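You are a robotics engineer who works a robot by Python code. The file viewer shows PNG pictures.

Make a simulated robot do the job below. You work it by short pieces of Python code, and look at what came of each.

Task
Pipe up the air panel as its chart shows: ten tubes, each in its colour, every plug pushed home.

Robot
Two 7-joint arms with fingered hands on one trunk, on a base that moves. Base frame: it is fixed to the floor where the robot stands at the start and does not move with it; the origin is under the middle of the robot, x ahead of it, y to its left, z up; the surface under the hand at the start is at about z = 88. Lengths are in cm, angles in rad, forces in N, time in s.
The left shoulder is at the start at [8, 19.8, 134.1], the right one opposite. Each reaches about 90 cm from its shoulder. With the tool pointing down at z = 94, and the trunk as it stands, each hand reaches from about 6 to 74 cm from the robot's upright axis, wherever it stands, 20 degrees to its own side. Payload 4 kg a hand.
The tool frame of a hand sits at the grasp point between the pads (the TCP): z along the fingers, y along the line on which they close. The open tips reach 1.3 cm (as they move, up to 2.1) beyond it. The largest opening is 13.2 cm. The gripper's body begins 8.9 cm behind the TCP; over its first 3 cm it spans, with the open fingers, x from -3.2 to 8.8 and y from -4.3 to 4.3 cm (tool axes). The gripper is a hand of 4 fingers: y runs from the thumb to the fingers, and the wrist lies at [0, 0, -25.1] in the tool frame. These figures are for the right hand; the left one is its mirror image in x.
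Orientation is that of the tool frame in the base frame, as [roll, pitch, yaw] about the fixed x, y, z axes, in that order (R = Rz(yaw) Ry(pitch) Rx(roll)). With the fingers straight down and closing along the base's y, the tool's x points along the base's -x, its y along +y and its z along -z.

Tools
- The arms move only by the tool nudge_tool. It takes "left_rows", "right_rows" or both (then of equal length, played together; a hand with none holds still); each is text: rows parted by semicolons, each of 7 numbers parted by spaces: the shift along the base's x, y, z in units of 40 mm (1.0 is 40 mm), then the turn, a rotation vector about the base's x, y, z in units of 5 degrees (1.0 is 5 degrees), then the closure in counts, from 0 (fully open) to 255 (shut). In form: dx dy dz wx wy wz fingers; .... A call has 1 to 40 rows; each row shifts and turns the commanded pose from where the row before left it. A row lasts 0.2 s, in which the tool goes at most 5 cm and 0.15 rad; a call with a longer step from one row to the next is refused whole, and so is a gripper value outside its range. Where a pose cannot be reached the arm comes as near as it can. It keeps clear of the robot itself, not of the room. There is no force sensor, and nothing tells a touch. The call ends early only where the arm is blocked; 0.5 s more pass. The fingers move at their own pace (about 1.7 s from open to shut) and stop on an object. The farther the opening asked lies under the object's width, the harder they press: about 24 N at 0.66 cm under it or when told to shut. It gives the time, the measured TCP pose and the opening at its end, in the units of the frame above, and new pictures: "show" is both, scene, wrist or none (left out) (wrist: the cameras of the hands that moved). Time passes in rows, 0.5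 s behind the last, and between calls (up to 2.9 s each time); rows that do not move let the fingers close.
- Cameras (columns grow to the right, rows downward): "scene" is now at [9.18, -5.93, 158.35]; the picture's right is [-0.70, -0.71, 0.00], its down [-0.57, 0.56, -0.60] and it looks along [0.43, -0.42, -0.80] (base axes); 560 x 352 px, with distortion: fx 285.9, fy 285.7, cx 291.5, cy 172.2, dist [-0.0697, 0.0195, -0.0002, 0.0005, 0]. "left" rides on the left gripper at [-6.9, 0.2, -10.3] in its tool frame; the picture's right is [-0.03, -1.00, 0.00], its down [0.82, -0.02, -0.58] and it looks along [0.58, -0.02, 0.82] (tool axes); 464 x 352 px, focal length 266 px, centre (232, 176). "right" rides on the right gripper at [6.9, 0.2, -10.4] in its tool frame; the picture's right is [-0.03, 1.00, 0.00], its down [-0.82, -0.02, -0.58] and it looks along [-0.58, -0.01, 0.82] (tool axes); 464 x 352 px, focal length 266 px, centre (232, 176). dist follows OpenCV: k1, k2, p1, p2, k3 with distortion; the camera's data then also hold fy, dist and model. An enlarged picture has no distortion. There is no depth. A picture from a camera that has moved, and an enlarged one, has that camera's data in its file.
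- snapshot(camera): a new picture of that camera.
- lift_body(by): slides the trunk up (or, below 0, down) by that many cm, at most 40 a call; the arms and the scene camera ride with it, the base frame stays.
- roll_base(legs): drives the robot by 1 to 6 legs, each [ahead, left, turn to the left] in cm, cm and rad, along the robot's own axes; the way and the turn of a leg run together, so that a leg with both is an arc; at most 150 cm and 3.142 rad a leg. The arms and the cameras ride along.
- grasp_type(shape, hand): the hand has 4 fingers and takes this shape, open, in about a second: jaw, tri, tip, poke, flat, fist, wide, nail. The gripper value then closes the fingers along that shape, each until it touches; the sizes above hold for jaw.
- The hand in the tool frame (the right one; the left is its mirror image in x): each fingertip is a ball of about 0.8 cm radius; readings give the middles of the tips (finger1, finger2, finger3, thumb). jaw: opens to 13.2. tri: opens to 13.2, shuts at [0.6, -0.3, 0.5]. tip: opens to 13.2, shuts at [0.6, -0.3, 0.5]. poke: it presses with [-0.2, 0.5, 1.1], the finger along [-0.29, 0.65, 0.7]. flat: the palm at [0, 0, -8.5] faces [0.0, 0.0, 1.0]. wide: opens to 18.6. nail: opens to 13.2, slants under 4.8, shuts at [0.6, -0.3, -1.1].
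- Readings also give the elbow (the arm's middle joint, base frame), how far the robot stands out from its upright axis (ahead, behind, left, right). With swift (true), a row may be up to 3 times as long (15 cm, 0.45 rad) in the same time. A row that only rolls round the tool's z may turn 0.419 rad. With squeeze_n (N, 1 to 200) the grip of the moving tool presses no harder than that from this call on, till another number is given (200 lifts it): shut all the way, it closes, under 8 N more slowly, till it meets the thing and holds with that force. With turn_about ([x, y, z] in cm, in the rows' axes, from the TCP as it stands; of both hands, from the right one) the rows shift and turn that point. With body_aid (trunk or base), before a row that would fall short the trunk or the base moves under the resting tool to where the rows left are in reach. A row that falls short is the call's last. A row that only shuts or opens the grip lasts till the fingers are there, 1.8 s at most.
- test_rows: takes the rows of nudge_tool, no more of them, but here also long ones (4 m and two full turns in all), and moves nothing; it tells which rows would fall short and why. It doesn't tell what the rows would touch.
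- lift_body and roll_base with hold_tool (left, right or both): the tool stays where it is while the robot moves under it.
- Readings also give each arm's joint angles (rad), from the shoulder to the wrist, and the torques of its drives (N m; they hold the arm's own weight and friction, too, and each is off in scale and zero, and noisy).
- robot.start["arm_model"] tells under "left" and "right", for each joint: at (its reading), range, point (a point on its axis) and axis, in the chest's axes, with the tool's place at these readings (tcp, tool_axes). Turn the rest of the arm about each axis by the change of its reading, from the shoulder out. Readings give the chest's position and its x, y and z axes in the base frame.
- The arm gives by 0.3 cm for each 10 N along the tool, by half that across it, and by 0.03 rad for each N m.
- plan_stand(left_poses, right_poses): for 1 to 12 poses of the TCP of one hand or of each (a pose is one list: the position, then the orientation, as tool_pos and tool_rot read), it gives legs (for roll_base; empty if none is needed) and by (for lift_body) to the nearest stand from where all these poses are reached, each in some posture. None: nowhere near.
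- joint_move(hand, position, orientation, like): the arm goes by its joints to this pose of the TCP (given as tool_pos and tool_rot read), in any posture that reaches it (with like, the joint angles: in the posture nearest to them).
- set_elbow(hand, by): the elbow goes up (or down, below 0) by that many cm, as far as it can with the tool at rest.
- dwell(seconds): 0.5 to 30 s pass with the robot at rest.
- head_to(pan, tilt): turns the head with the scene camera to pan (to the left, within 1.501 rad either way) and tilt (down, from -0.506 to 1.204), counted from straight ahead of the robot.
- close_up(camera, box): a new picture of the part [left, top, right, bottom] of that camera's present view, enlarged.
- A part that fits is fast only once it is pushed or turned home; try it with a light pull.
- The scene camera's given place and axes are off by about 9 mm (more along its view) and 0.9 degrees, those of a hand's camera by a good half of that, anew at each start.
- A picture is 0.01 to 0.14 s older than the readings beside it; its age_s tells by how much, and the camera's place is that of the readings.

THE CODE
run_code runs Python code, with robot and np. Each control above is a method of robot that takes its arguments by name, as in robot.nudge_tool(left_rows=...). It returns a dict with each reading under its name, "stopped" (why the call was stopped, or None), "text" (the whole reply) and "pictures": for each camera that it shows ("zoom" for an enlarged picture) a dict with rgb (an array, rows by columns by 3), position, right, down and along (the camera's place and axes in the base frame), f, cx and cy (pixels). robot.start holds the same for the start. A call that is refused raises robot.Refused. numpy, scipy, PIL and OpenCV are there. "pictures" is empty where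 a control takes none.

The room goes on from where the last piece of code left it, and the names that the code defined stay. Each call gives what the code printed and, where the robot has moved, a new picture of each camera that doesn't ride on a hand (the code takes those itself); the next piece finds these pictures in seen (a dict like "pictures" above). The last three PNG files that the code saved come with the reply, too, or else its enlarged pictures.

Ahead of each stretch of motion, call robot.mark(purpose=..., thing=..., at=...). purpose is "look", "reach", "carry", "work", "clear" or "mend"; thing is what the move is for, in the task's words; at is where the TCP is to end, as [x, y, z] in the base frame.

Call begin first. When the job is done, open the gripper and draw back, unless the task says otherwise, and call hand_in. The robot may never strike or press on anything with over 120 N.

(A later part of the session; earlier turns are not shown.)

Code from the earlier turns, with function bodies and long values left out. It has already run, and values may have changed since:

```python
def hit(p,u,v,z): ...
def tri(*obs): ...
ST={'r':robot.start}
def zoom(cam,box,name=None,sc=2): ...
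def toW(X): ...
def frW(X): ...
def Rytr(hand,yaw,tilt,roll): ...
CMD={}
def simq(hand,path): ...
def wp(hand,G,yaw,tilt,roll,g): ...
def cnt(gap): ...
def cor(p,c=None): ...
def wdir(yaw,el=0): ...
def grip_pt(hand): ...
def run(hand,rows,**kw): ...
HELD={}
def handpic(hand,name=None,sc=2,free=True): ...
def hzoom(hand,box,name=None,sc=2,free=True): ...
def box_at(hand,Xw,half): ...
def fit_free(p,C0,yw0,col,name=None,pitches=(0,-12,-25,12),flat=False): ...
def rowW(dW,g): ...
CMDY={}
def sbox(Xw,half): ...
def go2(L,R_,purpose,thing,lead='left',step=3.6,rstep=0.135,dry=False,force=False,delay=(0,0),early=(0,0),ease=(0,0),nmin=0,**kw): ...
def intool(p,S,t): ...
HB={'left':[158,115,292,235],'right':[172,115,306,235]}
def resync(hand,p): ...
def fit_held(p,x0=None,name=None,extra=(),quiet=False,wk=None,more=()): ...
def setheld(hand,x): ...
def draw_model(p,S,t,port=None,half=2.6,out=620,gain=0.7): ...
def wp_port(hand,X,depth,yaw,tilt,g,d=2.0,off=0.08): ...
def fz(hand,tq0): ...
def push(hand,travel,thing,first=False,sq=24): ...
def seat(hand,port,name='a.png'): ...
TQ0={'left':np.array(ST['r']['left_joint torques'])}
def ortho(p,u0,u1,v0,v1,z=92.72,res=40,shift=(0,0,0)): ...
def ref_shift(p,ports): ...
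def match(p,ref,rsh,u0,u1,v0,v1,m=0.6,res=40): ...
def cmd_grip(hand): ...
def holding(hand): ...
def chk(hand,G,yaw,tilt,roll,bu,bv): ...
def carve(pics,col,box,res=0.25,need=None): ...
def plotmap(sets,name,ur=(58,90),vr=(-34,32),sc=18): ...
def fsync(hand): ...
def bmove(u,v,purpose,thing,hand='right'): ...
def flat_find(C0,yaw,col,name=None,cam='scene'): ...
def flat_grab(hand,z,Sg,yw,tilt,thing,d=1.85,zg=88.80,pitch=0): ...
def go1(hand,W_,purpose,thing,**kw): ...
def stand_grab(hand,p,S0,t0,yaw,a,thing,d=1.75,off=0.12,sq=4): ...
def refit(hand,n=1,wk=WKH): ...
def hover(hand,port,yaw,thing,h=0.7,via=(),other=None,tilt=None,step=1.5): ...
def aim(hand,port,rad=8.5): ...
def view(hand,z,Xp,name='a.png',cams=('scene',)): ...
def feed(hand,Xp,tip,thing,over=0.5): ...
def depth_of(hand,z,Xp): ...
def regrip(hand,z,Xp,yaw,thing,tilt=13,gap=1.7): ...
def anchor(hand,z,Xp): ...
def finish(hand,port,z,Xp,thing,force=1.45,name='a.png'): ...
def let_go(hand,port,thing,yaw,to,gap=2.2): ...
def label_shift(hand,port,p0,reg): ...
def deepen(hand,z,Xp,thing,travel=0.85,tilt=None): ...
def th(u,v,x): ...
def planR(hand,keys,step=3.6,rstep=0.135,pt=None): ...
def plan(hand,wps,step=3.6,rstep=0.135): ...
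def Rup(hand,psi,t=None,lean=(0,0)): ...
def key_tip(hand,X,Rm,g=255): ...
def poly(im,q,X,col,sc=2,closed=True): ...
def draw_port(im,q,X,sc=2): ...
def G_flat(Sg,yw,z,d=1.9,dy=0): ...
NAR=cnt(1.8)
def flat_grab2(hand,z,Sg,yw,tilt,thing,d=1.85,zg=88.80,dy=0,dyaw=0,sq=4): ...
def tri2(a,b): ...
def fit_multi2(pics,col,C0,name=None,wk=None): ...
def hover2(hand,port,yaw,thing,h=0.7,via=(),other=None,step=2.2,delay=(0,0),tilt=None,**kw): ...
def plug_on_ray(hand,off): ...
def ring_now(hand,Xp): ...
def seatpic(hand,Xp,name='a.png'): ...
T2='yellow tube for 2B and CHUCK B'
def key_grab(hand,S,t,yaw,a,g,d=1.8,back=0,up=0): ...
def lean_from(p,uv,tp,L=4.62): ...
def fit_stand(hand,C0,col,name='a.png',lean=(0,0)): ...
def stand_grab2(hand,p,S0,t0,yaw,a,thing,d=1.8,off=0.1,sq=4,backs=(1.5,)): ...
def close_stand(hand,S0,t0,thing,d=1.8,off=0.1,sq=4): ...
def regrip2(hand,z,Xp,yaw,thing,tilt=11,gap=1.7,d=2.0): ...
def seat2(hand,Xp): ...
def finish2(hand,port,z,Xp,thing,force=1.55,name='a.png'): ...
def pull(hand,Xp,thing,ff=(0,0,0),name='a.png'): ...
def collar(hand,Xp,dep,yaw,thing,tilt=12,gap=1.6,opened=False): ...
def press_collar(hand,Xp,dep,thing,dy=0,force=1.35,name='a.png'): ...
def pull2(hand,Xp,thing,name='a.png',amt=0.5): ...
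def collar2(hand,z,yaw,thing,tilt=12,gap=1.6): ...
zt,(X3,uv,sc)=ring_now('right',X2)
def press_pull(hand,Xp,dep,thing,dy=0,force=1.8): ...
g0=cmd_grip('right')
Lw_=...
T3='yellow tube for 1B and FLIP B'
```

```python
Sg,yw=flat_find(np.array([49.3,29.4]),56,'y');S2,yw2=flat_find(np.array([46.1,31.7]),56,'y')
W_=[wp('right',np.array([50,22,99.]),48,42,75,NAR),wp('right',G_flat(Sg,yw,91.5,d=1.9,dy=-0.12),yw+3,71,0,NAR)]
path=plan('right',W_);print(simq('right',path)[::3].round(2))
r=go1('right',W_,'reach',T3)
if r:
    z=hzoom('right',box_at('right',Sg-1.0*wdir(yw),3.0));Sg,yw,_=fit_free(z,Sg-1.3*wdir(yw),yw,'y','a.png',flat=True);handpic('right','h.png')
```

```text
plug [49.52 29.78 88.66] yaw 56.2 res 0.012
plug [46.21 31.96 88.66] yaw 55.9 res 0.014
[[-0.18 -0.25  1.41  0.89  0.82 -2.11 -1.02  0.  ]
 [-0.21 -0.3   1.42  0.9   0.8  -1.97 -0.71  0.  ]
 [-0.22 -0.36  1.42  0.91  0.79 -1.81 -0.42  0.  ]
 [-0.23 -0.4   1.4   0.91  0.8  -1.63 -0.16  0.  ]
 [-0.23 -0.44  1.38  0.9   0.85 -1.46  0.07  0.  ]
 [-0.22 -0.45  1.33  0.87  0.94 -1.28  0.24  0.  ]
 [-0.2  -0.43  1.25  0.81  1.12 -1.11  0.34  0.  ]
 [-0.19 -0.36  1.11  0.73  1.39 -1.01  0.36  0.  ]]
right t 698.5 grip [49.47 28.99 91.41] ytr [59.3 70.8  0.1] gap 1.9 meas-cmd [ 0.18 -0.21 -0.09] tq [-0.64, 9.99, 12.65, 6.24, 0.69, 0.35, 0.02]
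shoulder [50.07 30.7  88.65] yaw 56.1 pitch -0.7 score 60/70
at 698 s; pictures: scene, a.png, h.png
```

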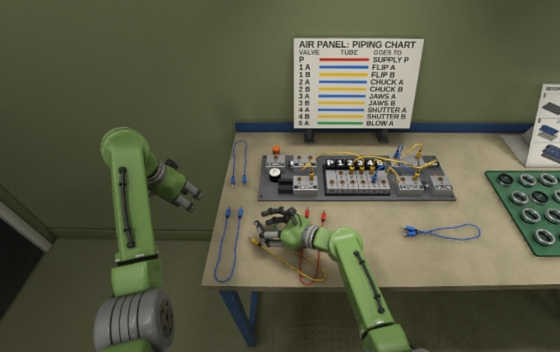

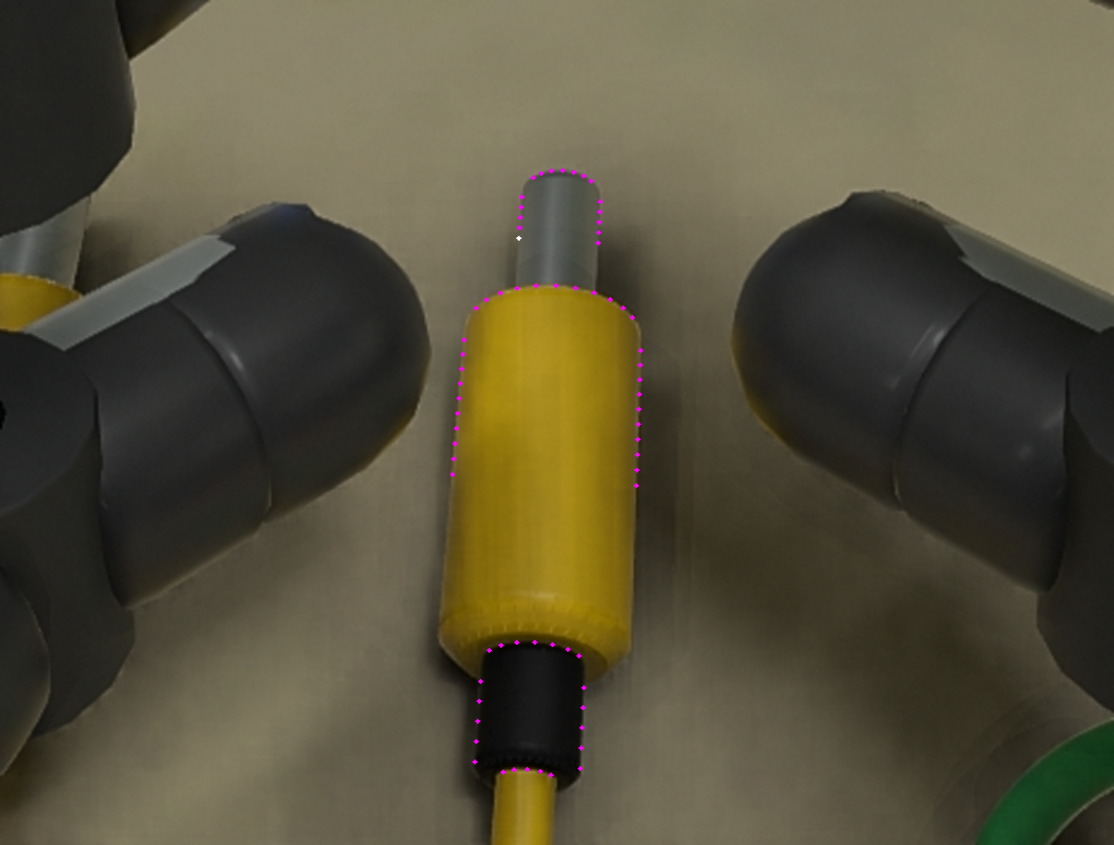

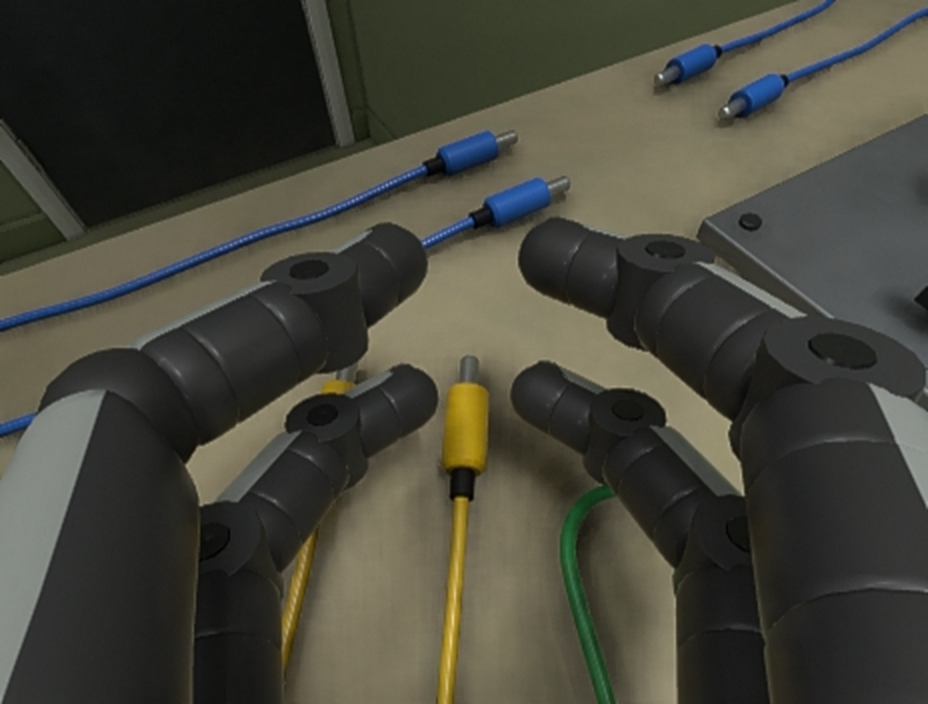

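```python
ok=flat_grab2('right',z,Sg,yw,71,T3,d=1.85,dy=-0.1,dyaw=2);print(ok)
if ok and HELD['right']['q']>0.6:
    g0=cmd_grip('right');fsync('right');CMDY['right']=[yw+2,71,0]
    W_=[wp('right',g0+[0,0,2.5],60,73,0,255),wp('right',np.array([48,29,103.]),66,95,0,255),wp('right',np.array([47,28,121.]),72,128,3,255)]
    r=go1('right',W_,'carry',T3,step=2.4,ease=(0,1))
    if r: print(ST['r']['right_fingertips'][1:3]);zs=zoom('scene',[190,150,390,310],'b.png',2);z=refit('right')
```

```text
right t 699.4 grip [49.06 29.01 88.97] ytr [58.1 71.  -0.2] gap 1.9 meas-cmd [-0.05 -0.11  0.17] tq [-0.08, 10.19, 11.76, 6.1, 0.66, 0.2, 0.0]
in tool: d 1.87 off 0.22 y -0.09 a 19.1 b 1.9
right held: d 2.02 off 0.29 y -0.07 a 19.4 b 2.1 q 0.83
F [ 1.4  1.5 -0.2]
right held: d 1.82 off 0.22 y -0.01 a 19.2 b 1.5 q 0.83
[[-1.8, 1.28, 0.61], [-1.74, -1.47, 0.55]]
True
right t 707.0 grip [ 46.97  27.97 120.8 ] ytr [ 72.2 127.7   2.8] gap 0.0 meas-cmd [-0.02 -0.03 -0.19] tq [-0.18, 11.68, 11.9, 6.56, 0.83, 0.14, 0.01]
[[-1.75, 1.2, 0.59], [-1.83, -1.16, 0.52]]
right held: d 1.75 off 0.17 y -0.04 a 23.4 b 0.5 q 0.90
at 707 s; pictures: scene, a.png, b.png
```

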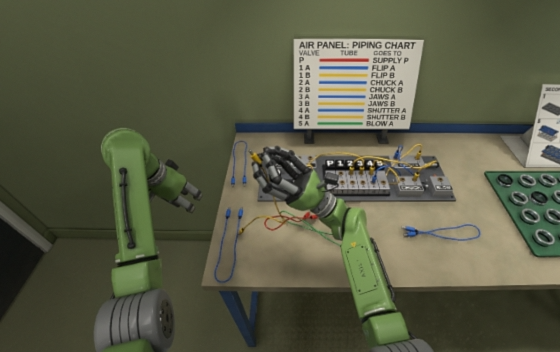

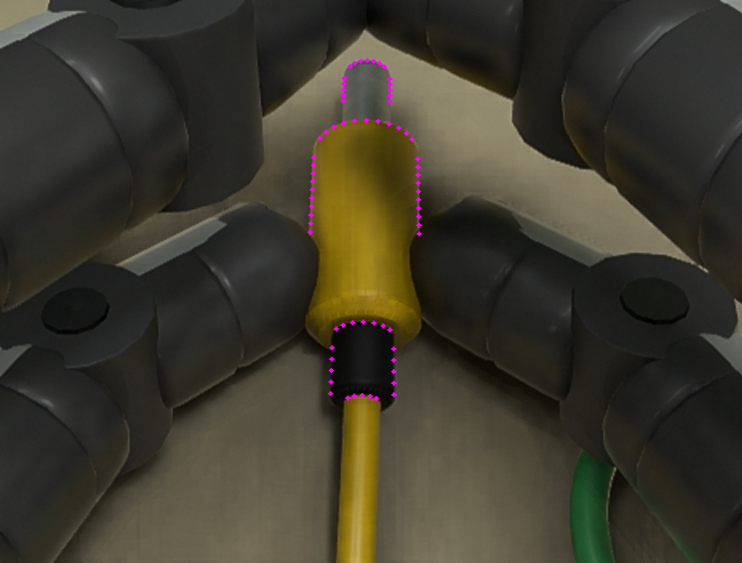

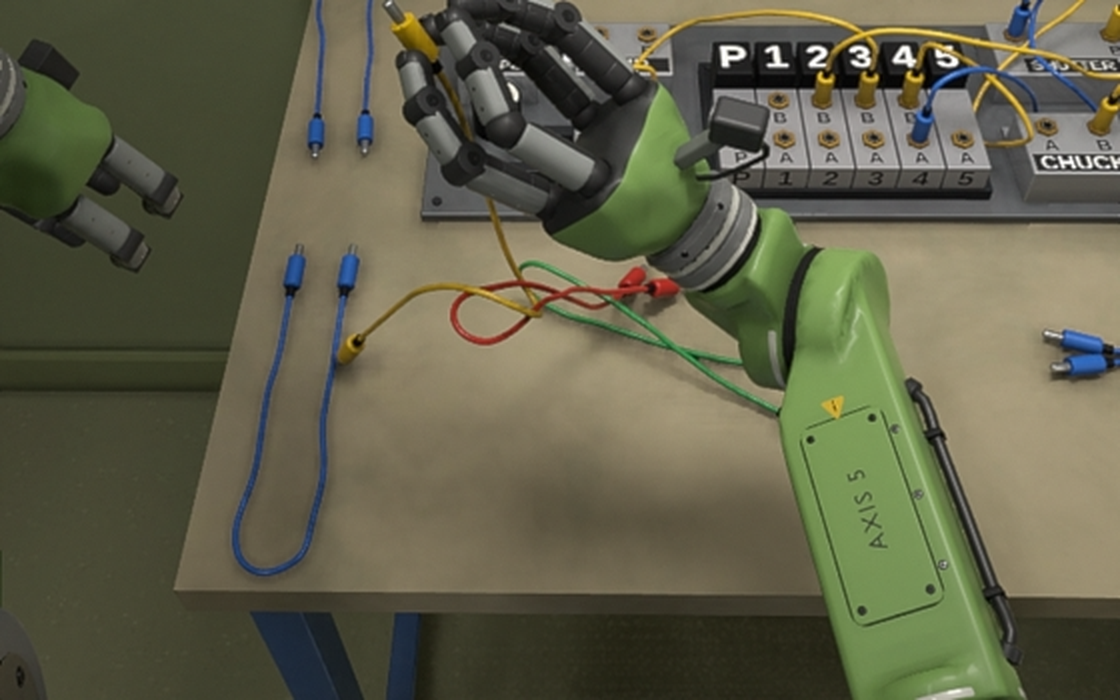

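```python
zs=zoom('scene',[235,190,325,246],'a.png',2);p=handpic('left','h.png')
```

```text
at 707 s; pictures: a.png, h.png
```

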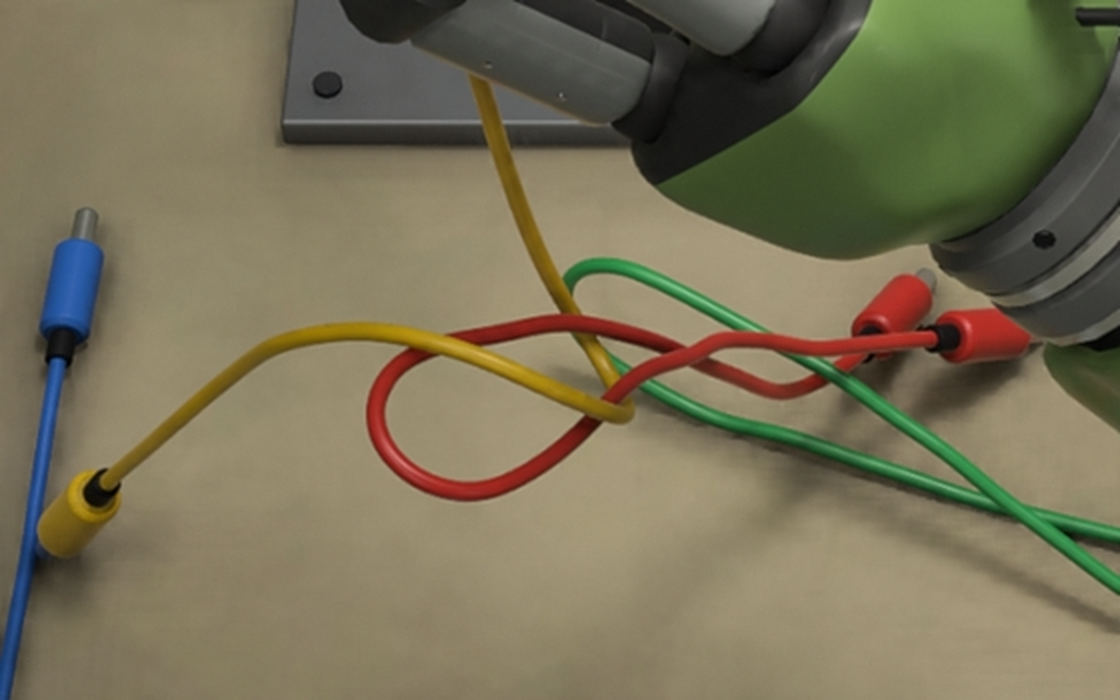

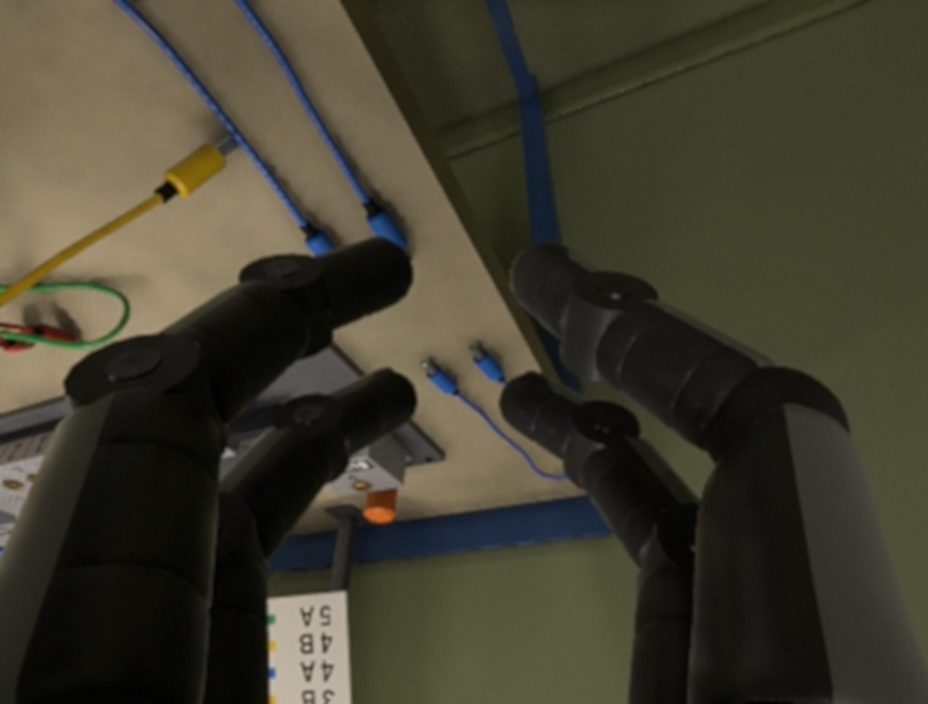

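```python
r=go1('right',[wp('right',np.array([51,30,133.]),72,142,5,255)],'carry',T3,step=1.8,ease=(0,1))
if r: print(ST['r']['right_fingertips'][1:3]);zs=zoom('scene',[215,140,375,270],'a.png',2);p=handpic('left','h.png')
```

```text
right t 710.4 grip [ 51.11  30.06 132.75] ytr [ 72.  141.7   4.7] gap 0.0 meas-cmd [ 0.12  0.06 -0.24] tq [-0.32, 15.6, 12.99, 6.13, 0.6, 0.06, -0.01]
[[-1.75, 1.2, 0.59], [-1.83, -1.16, 0.52]]
at 712 s; pictures: scene, a.png, h.png
```

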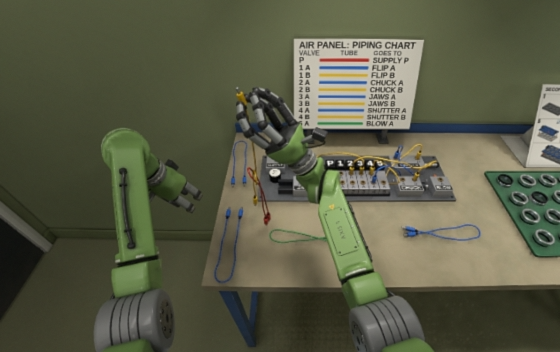

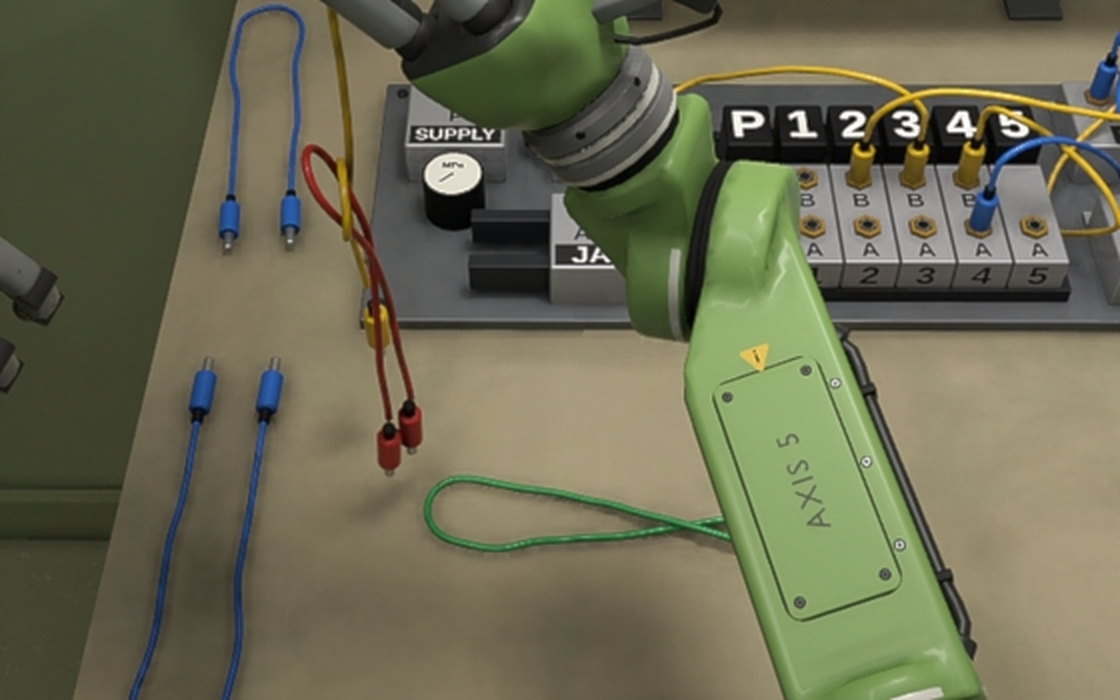

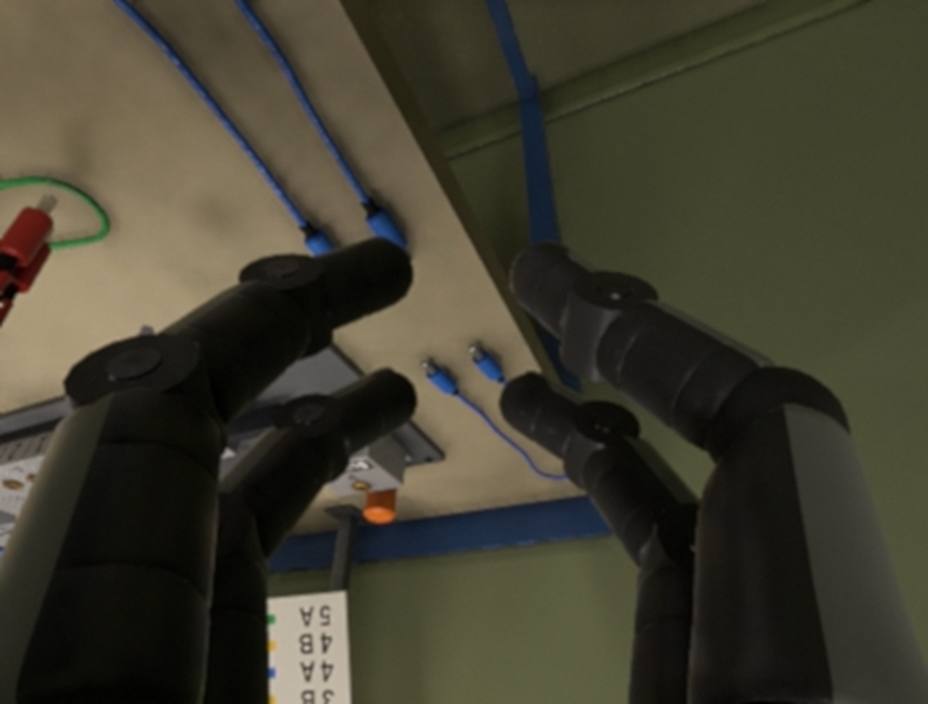

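```python
zs2=zoom('scene',[235,165,295,235],'a.png',2);zl=hzoom('left',[0,70,130,190],'b.png',2)
C=tri((cor(zs),389/2,450/2),(cor(p),25/2,237/2));print(C, tri2((cor(zs),389/2,450/2),(cor(p),25/2,237/2)),tri2((cor(zs),410/2,428/2),(cor(p),25/2,237/2)),tri2((cor(zs),410/2,428/2),(cor(p),25/2,268/2)))
print(tri2((cor(zs),378/2,352/2),(cor(p),147/2,328/2)))
```

```text
(array([ 60.21, -16.29,  94.15]), [0.74, 0.74]) [47.98 29.43 94.15] [48.73 28.51 93.94] [48.98 28.31 94.68]
[53.95 30.25 94.92]
at 716 s; pictures: a.png, b.png
```

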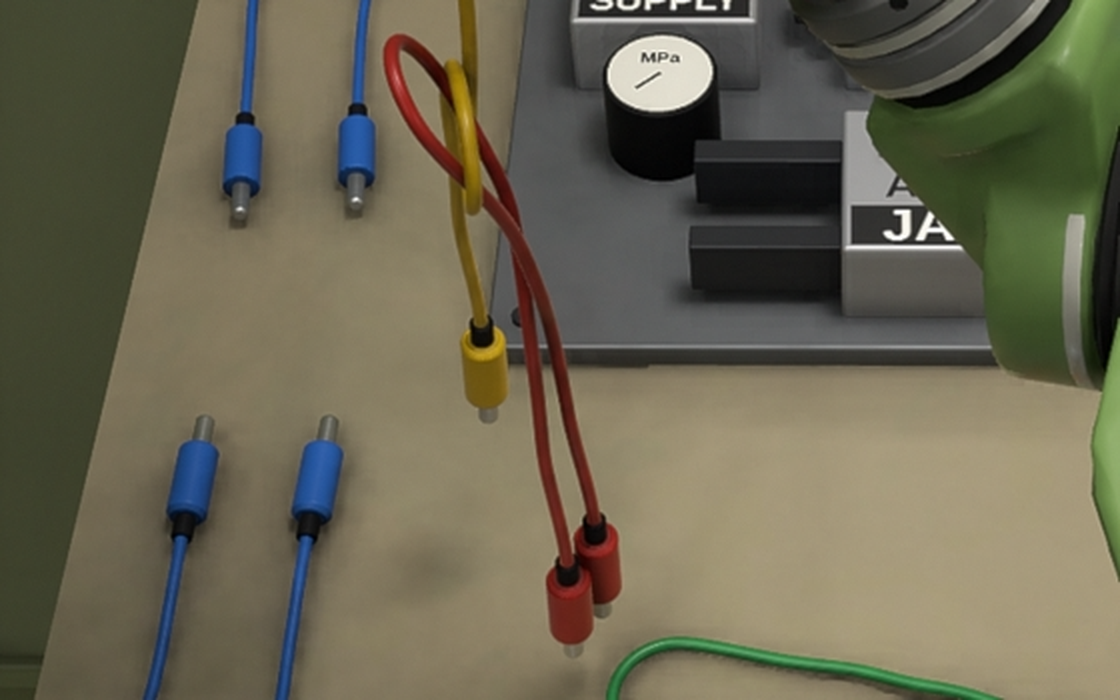

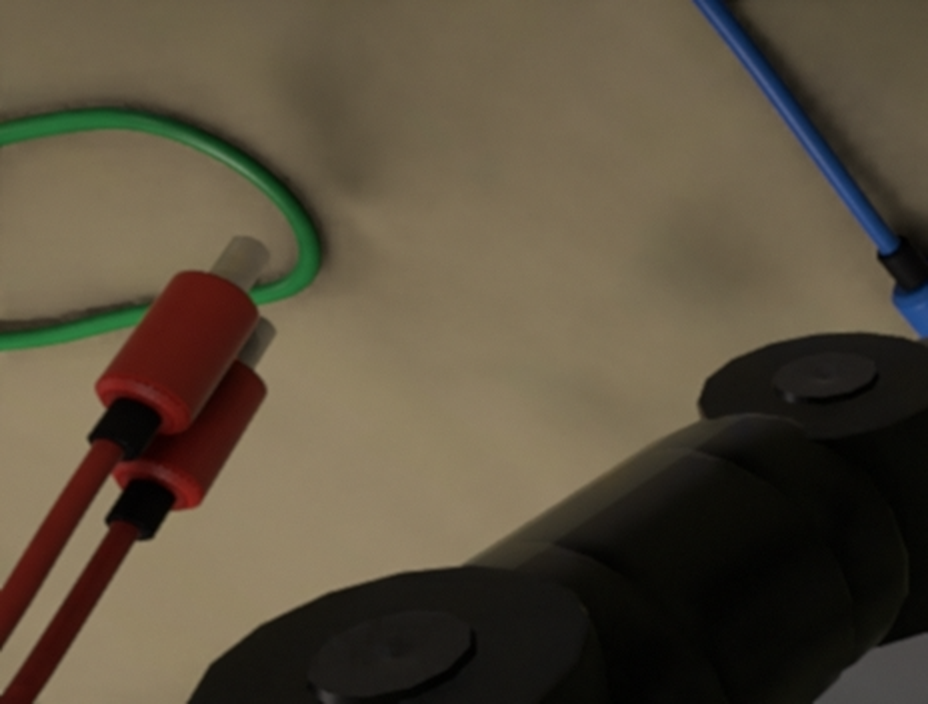

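```python
r=go2([wp('left',np.array([46,40,99.]),-28,24,180,cnt(2.1)),wp('left',np.array([46.2,33.3,92.4]),-28,27,180,cnt(2.1))],[wp('right',np.array([53.5,32,129.2]),72,142,5,255)],'mend','red tube caught in the yellow one',lead='left',step=2.0)
zs=zoom('scene',[215,150,335,260],'a.png',2);p=handpic('left','h.png')
```

```text
TEST: right hand would fall short: row 13 (row 13: joint 5 at its end (1 is at the shoulder); short by 0.3 cm and 0.0 rad; another posture of the arm reaches the last pose; with body_aid the robot looks for a place from which the rows are in reach)
left fingertips at the last pose, as now bent (base frame): [[56.8, -10.7, 90.7], [58.7, -13.3, 92.3], [61.6, -11.0, 92.4], [59.7, -8.4, 90.6]]
right fingertips at the last pose, as now bent (base frame): [[64.7, -18.4, 131.4], [67.2, -17.0, 129.2], [65.5, -15.4, 128.9], [63.9, -17.6, 131.3]]
at 716 s; pictures: scene, a.png, h.png
```

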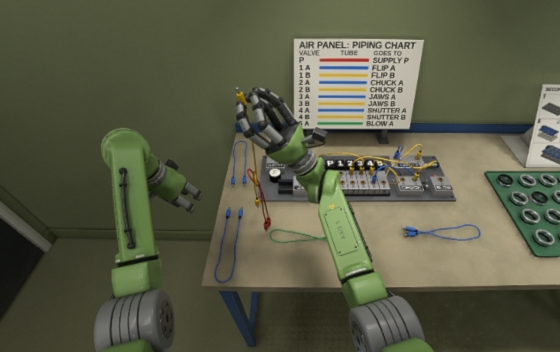

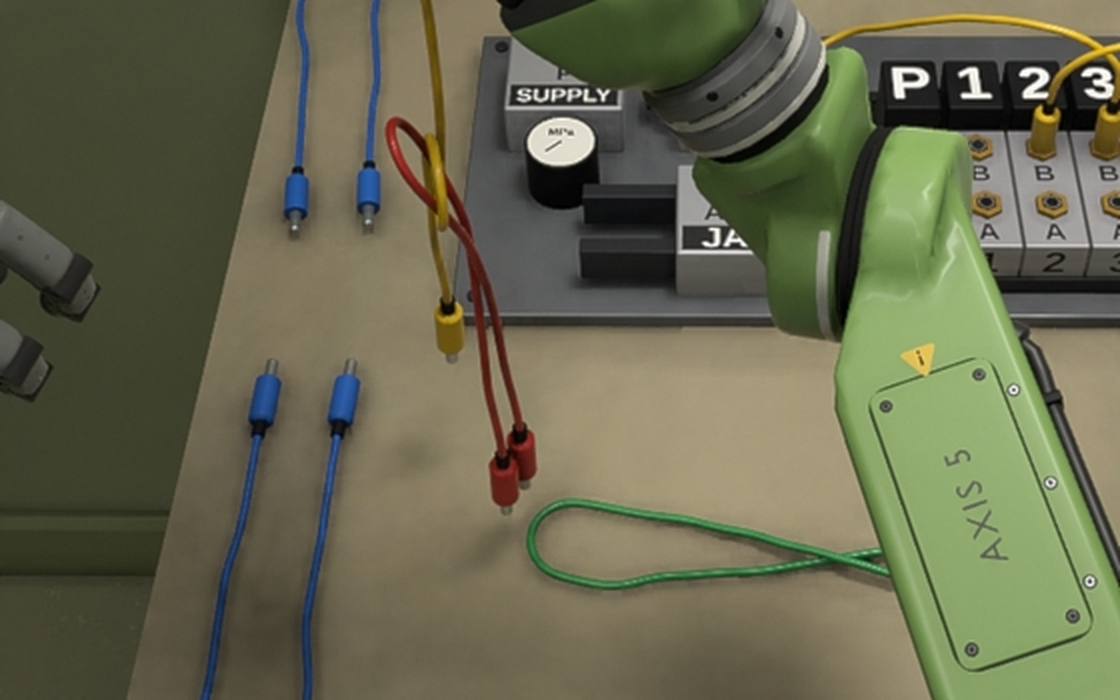

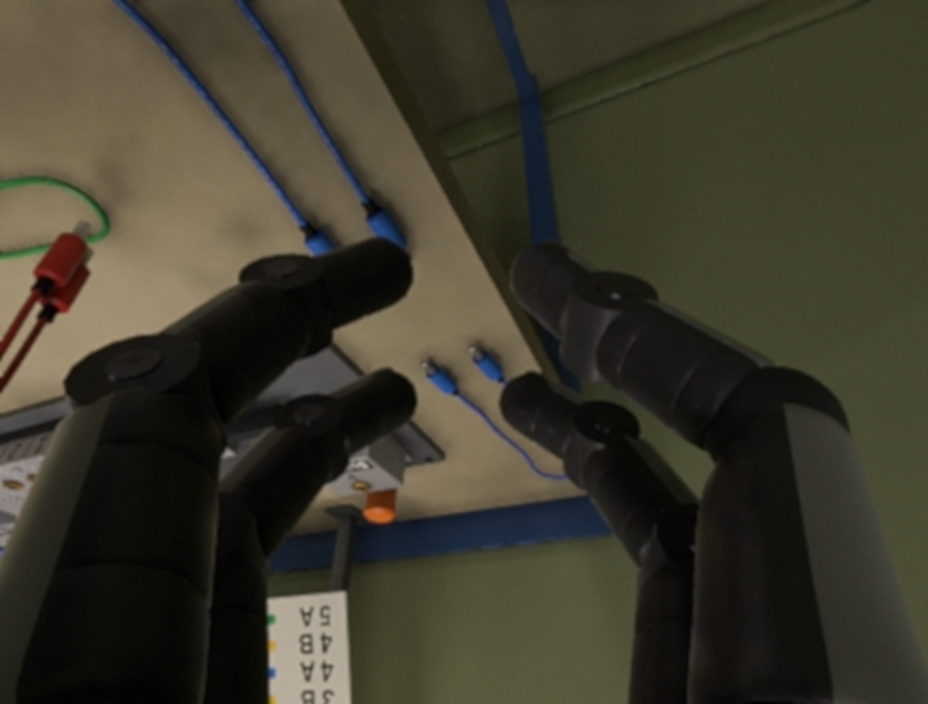

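```python
RM='red tube caught in the yellow one'
r=go2([wp('left',np.array([46,40,99.]),-28,24,180,cnt(2.1)),wp('left',np.array([46.2,33.3,92.4]),-28,27,180,cnt(2.1))],[wp('right',np.array([53.3,31.5,129.2]),80,135,5,255)],'mend',RM,lead='left',step=2.0)
zs=zoom('scene',[215,150,335,260],'a.png',2);p=handpic('left','h.png');print(ST['r']['right_joint angles'])
```

```text
left t 719.4 grip [46.2  33.19 92.36] ytr [-27.9  26.7 180.1] gap 2.0 meas-cmd [-0.   -0.11 -0.03] tq [0.45, 8.69, 9.79, 5.43, 0.47, 0.33, -0.04]
right t 719.4 grip [ 53.44  31.47 128.87] ytr [ 80.1 135.1   4.8] gap 0.0 meas-cmd [ 0.14 -0.04 -0.33] tq [-0.37, 16.87, 13.11, 6.72, 0.76, 0.24, -0.03]
[-0.213, 0.29, 0.663, 0.702, 2.803, -1.478, 0.126]
at 721 s; pictures: scene, a.png, h.png
```

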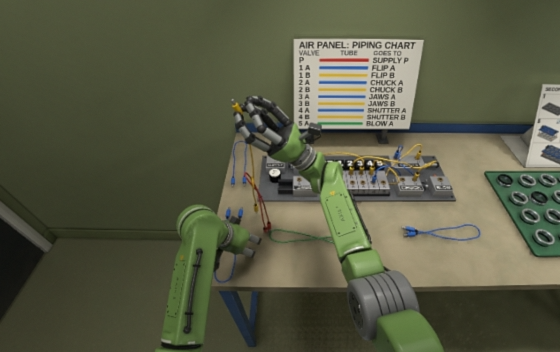

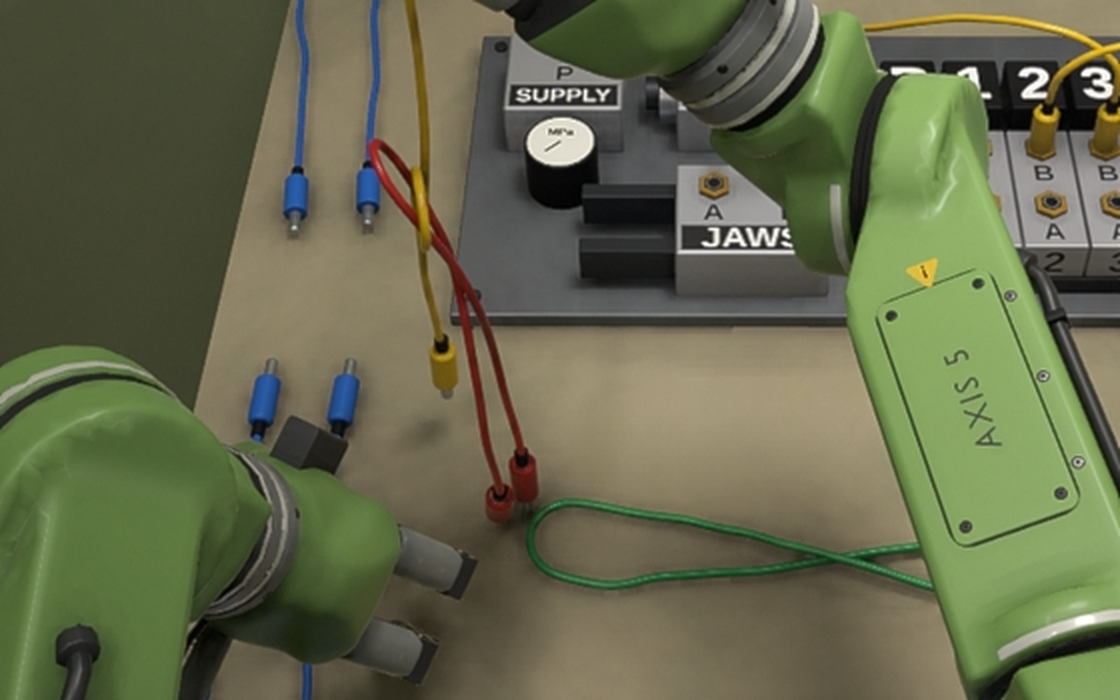

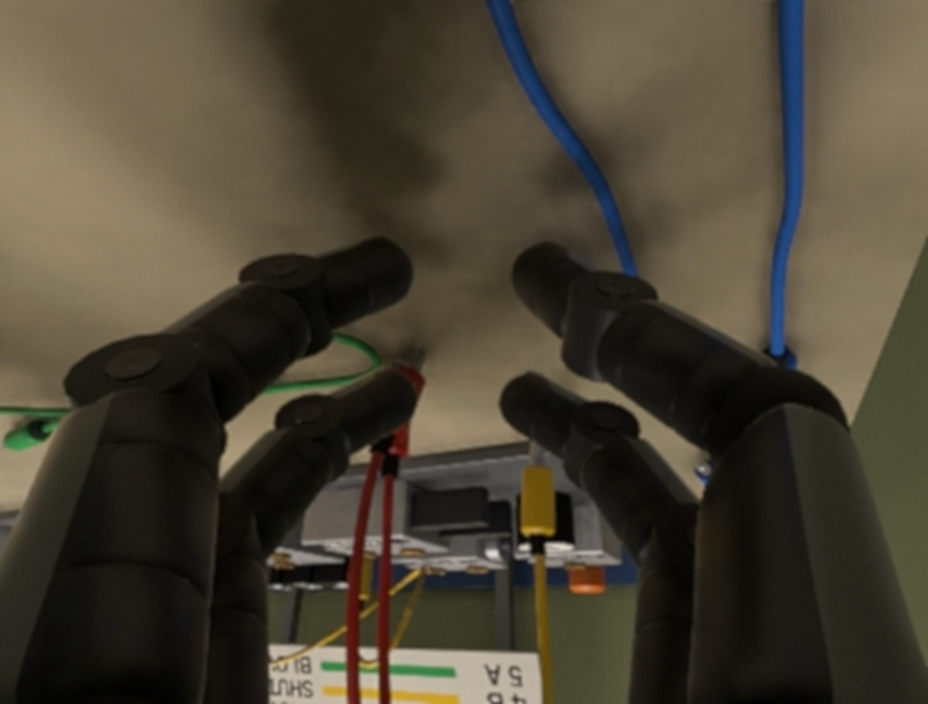

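```python
E1=tri2((cor(zs),497/2,488/2),(cor(p),378/2,455/2));E2=tri2((cor(zs),521/2,453/2),(cor(p),390/2,472/2));tp=toW(hit(cor(p),418/2,352/2,88.1));print(E1,E2,tp,np.linalg.norm(E1-tp),np.linalg.norm(E2-tp))
zl=hzoom('left',[160,160,240,250],'a.png',2);zz=zoom('scene',[257,212,281,238],'b.png',1)
```

```text
[48.82 28.91 92.64] [50.83 27.97 92.56] [50.33 29.22 88.1 ] 4.796338732717644 4.662852438088034
at 722 s; pictures: a.png, b.png
```

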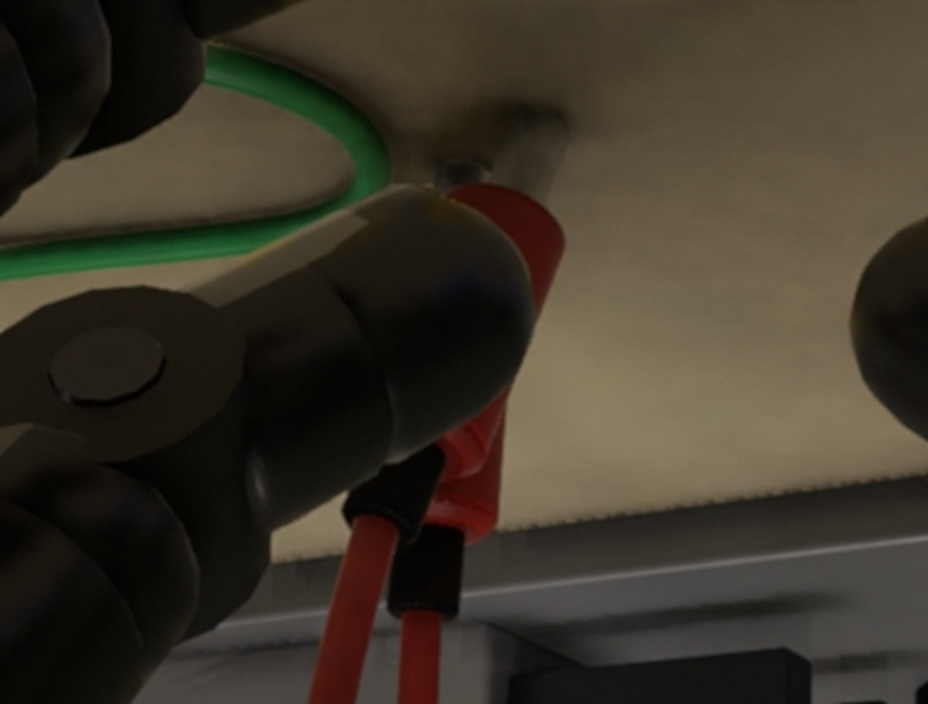

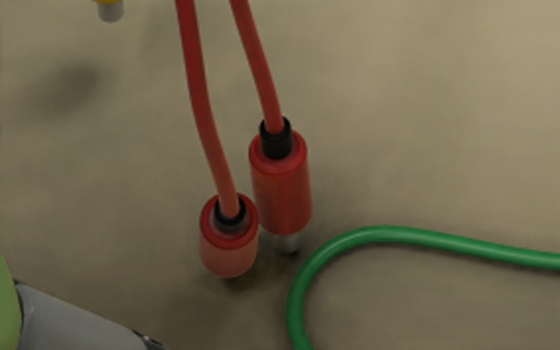

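```python
t0=(tp-E1)/np.linalg.norm(tp-E1);S0=tp-1.28*t0
K=[key_grab('left',S0,t0,-22,10,cnt(2.1),d=1.8,back=b,up=0.1*b) for b in (2.2,0.1)]
r=go1('left',K,'mend',RM,step=1.3)
if r: z=hzoom('left',HB['left']);fit_held(z,intool(z,S0,t0),'a.png',wk=[0.5,0.2,1,1,1,1,1])
```

```text
left t 724.2 grip [49.31 28.9  90.97] ytr [ -1.1  27.3 203.6] gap 2.0 meas-cmd [ 0.04 -0.16 -0.05] tq [0.85, 8.81, 10.17, 6.31, 0.19, 0.41, -0.06]
in tool: d 1.79 off 0.05 y -0.07 a 10.0 b -0.0
left held: d 1.70 off -0.02 y -0.00 a 11.3 b -1.7 q 0.71
at 724 s; pictures: scene, a.png
```

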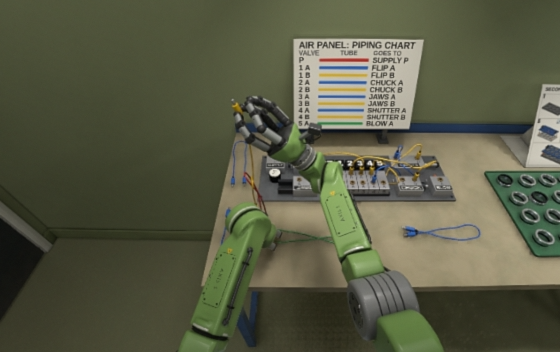

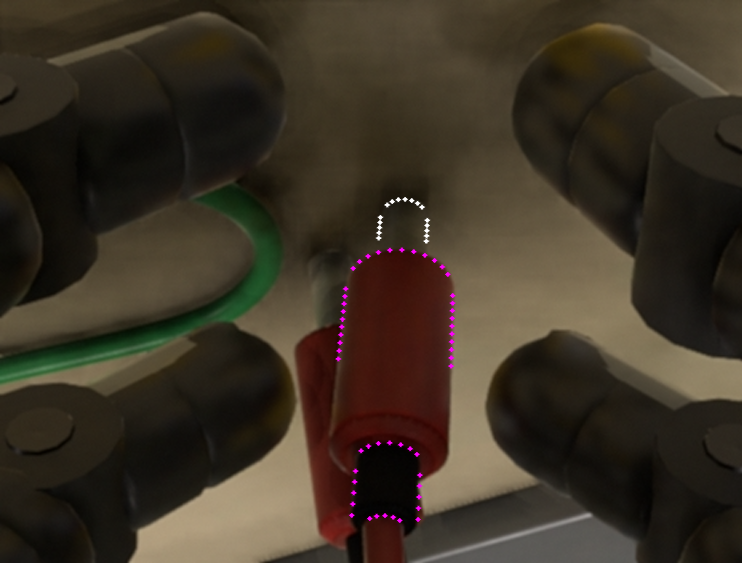

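```python
robot.mark(purpose='mend',thing=RM,at=list(CMD['left'][0].round(1)));run('left',[rowW([0,0,0],255)],squeeze_n=5);print(holding('left'))
if holding('left'):
    g0=cmd_grip('left');r=go2([(g0+[0.3,-0.3,0.5],Rytr('left',-50,12,180),255)],[wp('right',np.array([54.5,21,139.5]),80,140,5,255)],'mend',RM,lead='right',step=1.3)
    print(ST['r']['left_fingertips'][1:3],ST['r']['right_fingertips'][1:3]);zs=zoom('scene',[215,130,375,270],'a.png',2);p=handpic('left','h.png');z=refit('right')
```

```text
True
left t 729.6 grip [49.7  28.67 91.51] ytr [-48.8  12.1 181.2] gap 0.17 meas-cmd [ 0.13 -0.09 -0.02] tq [0.14, 12.99, 11.79, 5.81, 0.37, 0.12, 0.11]
right t 729.6 grip [ 54.75  21.06 139.14] ytr [ 80.1 139.8   4.6] gap 0.0 meas-cmd [ 0.26  0.06 -0.35] tq [-0.44, 17.42, 12.94, 6.38, 0.7, 0.39, -0.07]
[[1.76, 1.18, 0.65], [1.71, -1.14, 0.59]] [[-1.89, 1.12, 0.47], [-1.83, -1.16, 0.52]]
right held: d 1.67 off 0.23 y -0.06 a 31.4 b 1.0 q 0.86
at 732 s; pictures: scene, a.png, h.png
```

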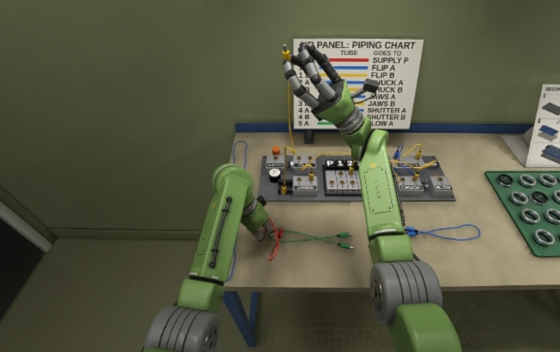

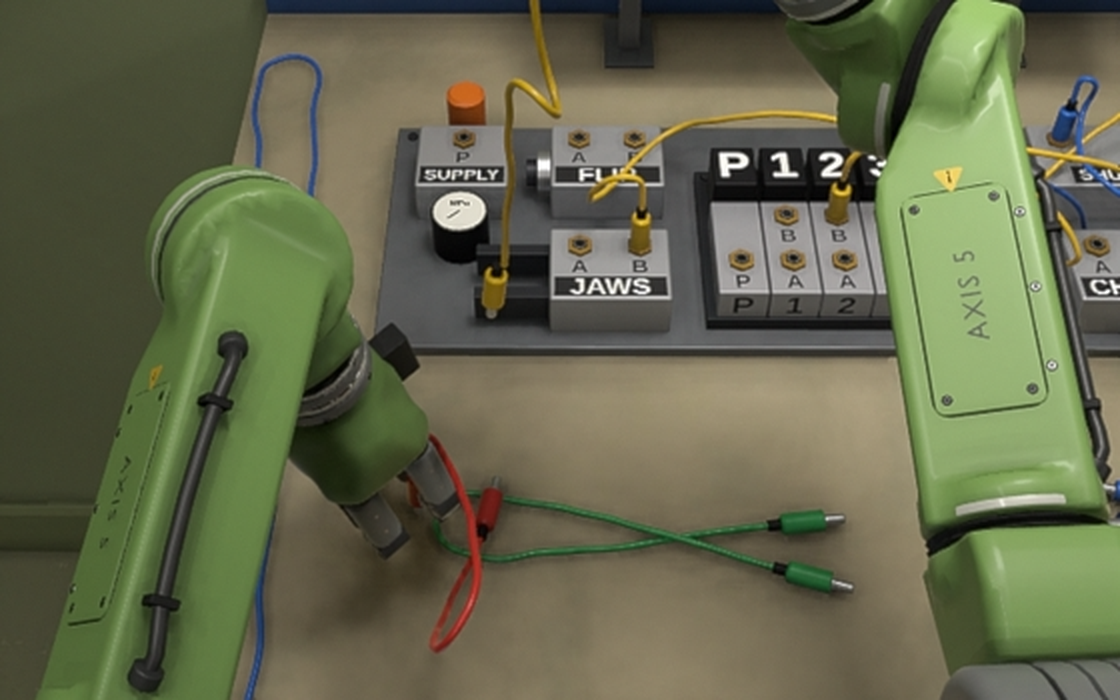

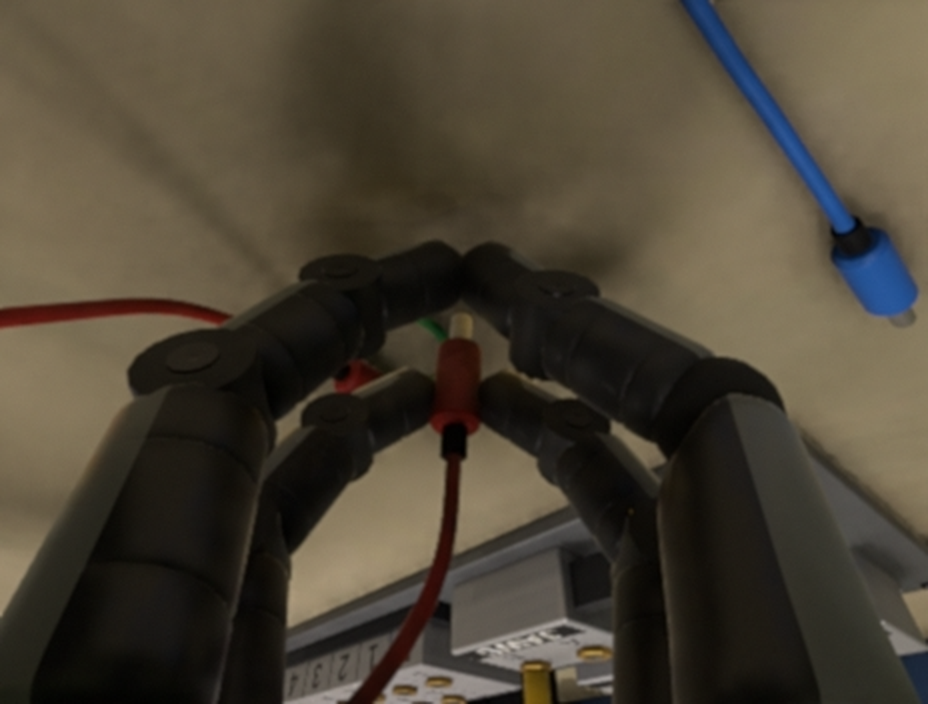

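```python
K=[(np.array([52.8,31.3,91.2]),Rytr('left',-60,8,180),255)]
r=go1('left',K,'mend',RM,step=1.5)
if r:
    robot.mark(purpose='clear',thing='red tube',at=list(frW([48,36,98]).round(1)));run('left',[rowW([0,0,0],cnt(2.1))])
    r=go1('left',[(np.array([51.5,34,92.5]),Rytr('left',-58,14,180),cnt(2.1)),(np.array([50.5,34,97.]),Rytr('left',-50,20,180),cnt(2.1))],'clear','red tube',step=2.0)
    zs=zoom('scene',[215,130,375,290],'a.png',2);p=handpic('left','h.png')
```

```text
left t 737.3 grip [52.84 31.15 91.19] ytr [-61.2   8.  178.9] gap 0.17 meas-cmd [ 0.04 -0.15 -0.01] tq [-0.41, 14.96, 11.28, 5.53, 0.25, 0.14, 0.02]
left t 741.2 grip [50.61 33.92 96.94] ytr [-49.6  20.  180.4] gap 2.06 meas-cmd [ 0.11 -0.08 -0.06] tq [0.2, 11.98, 11.03, 5.48, 0.39, 0.33, 0.07]
at 743 s; pictures: scene, a.png, h.png
```

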